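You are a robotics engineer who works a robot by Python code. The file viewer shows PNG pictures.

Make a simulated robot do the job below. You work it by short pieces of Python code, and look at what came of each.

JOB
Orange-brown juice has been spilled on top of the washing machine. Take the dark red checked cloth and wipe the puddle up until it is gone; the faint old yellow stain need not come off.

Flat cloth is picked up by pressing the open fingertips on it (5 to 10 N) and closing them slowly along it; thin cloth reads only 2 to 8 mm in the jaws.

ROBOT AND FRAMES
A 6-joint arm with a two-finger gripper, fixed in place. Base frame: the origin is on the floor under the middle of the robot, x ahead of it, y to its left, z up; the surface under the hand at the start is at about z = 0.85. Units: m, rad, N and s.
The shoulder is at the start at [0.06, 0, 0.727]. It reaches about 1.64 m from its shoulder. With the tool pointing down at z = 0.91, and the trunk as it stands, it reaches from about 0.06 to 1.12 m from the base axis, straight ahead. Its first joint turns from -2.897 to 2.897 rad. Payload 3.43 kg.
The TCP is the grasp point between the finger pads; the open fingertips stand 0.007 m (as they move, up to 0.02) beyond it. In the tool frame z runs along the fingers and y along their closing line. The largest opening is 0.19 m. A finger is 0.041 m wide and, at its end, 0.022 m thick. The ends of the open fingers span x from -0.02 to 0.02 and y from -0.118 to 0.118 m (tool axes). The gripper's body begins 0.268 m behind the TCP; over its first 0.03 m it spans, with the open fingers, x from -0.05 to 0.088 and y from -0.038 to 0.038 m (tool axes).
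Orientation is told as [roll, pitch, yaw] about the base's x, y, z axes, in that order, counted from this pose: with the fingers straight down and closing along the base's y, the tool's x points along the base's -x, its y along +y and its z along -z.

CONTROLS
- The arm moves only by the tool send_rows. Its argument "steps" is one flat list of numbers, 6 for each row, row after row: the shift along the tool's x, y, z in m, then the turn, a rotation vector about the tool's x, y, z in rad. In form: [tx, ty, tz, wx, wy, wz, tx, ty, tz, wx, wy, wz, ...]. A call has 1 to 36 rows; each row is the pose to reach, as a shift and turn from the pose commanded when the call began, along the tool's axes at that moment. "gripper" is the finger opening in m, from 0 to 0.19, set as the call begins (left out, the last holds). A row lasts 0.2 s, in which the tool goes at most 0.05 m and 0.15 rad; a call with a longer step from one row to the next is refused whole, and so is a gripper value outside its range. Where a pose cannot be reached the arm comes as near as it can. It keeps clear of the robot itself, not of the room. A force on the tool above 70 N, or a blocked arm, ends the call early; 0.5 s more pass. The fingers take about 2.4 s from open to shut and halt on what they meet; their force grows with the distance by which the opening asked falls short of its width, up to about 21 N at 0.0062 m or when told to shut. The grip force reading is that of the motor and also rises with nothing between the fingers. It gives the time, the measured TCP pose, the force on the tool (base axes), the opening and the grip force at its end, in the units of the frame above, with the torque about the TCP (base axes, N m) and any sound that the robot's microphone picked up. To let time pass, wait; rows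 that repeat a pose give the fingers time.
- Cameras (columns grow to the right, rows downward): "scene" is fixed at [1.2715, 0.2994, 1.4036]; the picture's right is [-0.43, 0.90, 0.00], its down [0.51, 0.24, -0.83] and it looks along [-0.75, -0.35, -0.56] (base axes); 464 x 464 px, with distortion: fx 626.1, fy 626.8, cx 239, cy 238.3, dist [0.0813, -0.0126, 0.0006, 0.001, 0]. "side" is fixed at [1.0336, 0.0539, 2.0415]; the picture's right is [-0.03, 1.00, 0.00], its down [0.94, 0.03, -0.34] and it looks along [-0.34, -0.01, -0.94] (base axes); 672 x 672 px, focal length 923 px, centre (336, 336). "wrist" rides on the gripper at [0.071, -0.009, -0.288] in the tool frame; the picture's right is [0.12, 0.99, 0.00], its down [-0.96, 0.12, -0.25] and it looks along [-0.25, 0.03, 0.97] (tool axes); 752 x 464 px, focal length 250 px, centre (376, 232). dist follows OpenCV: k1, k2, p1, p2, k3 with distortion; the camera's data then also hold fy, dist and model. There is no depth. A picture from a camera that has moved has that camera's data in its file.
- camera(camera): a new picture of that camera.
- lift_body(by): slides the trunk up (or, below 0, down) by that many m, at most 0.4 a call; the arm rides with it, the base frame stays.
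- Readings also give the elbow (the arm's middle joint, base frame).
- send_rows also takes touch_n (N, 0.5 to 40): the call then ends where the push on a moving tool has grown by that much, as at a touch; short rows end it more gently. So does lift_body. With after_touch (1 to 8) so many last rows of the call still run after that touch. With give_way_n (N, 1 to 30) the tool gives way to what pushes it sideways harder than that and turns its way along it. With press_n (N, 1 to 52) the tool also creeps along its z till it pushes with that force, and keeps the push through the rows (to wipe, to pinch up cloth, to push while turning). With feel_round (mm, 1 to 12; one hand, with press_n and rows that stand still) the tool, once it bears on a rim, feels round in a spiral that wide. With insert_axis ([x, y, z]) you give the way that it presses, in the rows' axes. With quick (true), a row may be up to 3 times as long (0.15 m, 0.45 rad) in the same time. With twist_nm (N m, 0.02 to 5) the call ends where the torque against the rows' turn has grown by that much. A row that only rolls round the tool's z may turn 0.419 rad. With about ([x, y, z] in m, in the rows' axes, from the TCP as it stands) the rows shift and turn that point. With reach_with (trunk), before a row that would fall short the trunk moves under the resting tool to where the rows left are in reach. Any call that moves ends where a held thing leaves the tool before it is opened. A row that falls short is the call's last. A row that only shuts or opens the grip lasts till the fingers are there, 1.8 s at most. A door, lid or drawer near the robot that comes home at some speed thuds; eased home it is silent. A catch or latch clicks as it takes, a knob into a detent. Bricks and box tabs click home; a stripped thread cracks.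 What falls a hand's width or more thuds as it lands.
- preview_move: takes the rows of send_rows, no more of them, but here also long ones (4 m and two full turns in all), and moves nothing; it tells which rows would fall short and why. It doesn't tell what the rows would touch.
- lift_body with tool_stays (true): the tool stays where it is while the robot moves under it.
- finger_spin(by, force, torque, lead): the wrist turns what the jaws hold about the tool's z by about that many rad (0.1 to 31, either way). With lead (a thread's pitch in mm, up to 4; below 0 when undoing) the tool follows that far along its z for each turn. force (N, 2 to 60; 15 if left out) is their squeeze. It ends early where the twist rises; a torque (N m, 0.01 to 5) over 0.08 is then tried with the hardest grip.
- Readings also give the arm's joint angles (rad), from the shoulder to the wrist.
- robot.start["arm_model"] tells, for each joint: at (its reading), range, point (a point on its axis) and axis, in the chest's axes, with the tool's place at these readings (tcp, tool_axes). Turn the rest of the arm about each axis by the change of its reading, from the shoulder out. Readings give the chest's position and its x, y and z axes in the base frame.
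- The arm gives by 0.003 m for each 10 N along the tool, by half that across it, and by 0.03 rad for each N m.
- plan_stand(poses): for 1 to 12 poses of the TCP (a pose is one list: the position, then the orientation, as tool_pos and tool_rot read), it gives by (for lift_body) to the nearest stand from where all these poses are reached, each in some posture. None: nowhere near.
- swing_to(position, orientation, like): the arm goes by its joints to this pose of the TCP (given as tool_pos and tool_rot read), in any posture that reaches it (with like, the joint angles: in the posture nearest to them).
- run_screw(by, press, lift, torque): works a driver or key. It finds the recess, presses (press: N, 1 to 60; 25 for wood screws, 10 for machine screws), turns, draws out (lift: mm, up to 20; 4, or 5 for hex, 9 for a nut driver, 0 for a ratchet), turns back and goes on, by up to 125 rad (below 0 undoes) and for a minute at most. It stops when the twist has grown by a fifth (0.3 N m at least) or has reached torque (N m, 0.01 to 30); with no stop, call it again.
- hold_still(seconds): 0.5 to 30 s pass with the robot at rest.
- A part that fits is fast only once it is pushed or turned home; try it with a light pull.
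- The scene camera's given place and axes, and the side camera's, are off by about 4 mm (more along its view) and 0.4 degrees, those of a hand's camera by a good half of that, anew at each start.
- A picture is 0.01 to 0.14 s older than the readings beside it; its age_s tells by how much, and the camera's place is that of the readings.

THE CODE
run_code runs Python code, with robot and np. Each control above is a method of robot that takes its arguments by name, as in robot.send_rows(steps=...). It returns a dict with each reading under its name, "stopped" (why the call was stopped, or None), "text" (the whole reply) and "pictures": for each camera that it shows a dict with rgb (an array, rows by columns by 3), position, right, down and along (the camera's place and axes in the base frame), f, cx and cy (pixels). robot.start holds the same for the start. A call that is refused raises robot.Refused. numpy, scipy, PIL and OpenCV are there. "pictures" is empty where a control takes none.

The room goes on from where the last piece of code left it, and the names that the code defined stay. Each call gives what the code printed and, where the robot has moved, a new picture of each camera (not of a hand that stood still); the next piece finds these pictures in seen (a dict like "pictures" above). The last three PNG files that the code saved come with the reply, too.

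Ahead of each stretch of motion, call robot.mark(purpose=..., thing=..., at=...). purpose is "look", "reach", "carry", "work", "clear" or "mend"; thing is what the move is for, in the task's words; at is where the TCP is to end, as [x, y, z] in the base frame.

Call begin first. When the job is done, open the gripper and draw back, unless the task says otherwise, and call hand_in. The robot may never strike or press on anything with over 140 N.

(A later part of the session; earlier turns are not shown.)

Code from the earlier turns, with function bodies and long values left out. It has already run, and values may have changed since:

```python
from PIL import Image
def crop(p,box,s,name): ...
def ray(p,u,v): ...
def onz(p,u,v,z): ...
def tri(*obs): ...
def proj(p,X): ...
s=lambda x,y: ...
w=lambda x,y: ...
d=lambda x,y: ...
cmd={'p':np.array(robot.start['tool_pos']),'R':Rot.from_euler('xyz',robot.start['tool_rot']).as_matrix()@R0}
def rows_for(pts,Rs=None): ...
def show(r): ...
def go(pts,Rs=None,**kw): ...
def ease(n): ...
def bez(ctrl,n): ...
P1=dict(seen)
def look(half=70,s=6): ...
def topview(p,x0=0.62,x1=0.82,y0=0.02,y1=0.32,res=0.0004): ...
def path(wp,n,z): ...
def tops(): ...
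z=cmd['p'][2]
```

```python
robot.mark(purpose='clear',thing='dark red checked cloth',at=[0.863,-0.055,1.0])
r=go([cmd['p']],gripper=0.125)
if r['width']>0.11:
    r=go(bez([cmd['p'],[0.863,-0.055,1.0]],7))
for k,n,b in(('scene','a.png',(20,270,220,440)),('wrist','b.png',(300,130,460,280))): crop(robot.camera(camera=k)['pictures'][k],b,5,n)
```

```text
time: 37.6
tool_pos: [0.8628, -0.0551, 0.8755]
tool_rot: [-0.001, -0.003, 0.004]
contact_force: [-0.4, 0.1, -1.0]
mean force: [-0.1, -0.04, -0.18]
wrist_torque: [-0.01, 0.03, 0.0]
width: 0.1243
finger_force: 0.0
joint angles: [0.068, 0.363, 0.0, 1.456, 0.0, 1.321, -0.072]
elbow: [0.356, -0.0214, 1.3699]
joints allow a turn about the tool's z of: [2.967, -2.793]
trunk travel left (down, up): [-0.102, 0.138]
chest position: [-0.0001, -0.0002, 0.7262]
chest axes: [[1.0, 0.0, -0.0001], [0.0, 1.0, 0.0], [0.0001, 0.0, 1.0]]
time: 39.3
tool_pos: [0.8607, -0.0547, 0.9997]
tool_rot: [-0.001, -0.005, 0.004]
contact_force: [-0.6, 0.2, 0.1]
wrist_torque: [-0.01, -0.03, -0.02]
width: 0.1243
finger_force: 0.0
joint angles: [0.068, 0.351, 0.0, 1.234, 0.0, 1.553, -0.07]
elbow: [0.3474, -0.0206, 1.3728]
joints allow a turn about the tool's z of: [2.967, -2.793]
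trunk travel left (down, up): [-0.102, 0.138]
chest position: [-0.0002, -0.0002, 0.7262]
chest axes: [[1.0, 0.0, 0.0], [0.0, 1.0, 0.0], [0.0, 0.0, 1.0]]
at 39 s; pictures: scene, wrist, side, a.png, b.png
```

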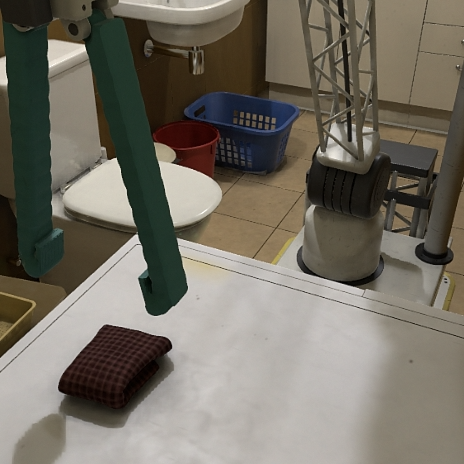

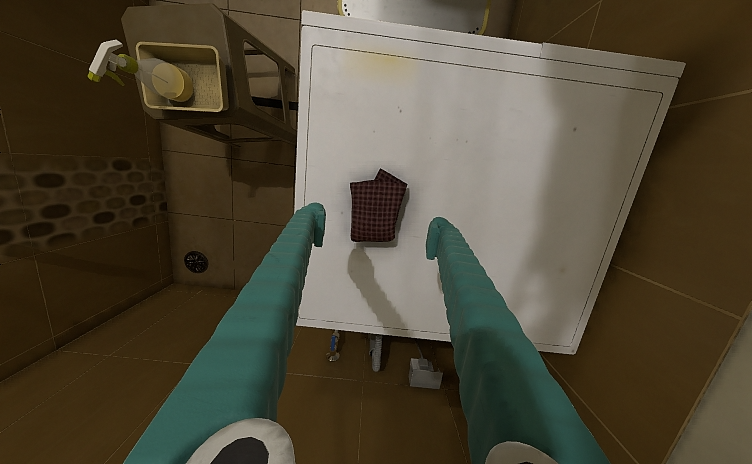

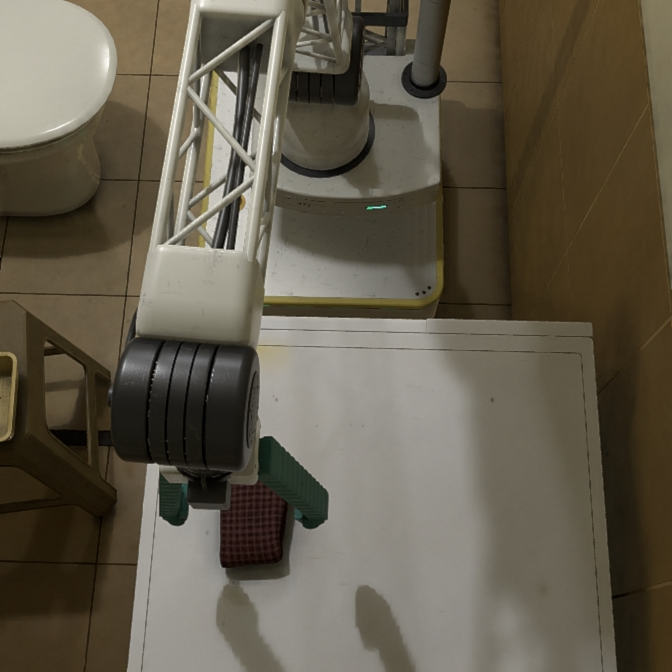

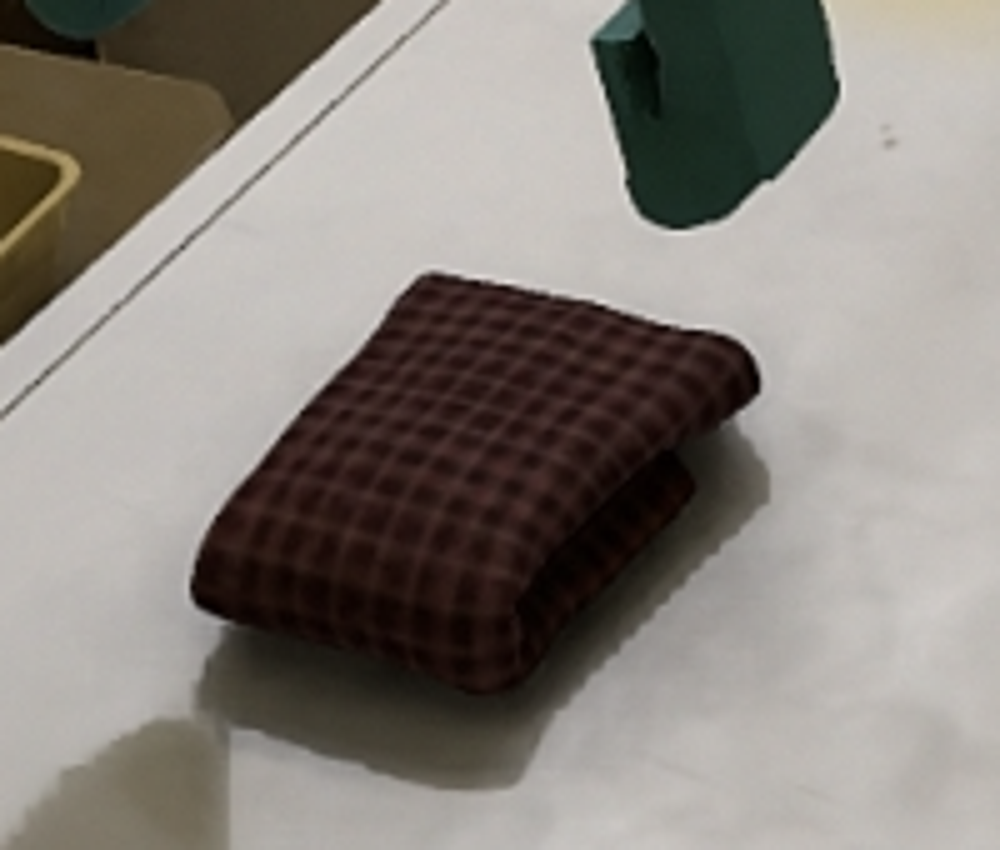

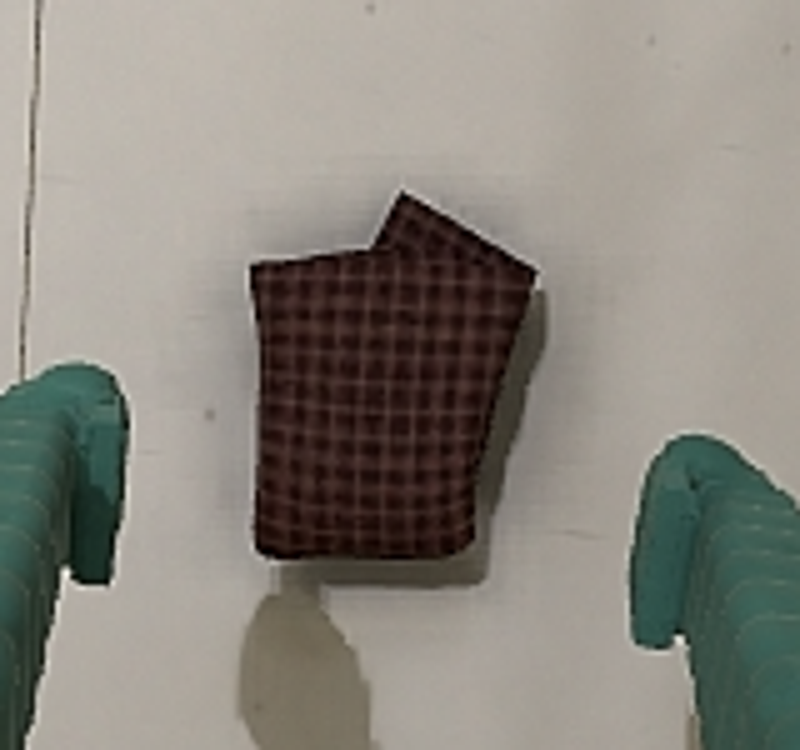

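Request:
hand_in()

```text
Handed in.
```

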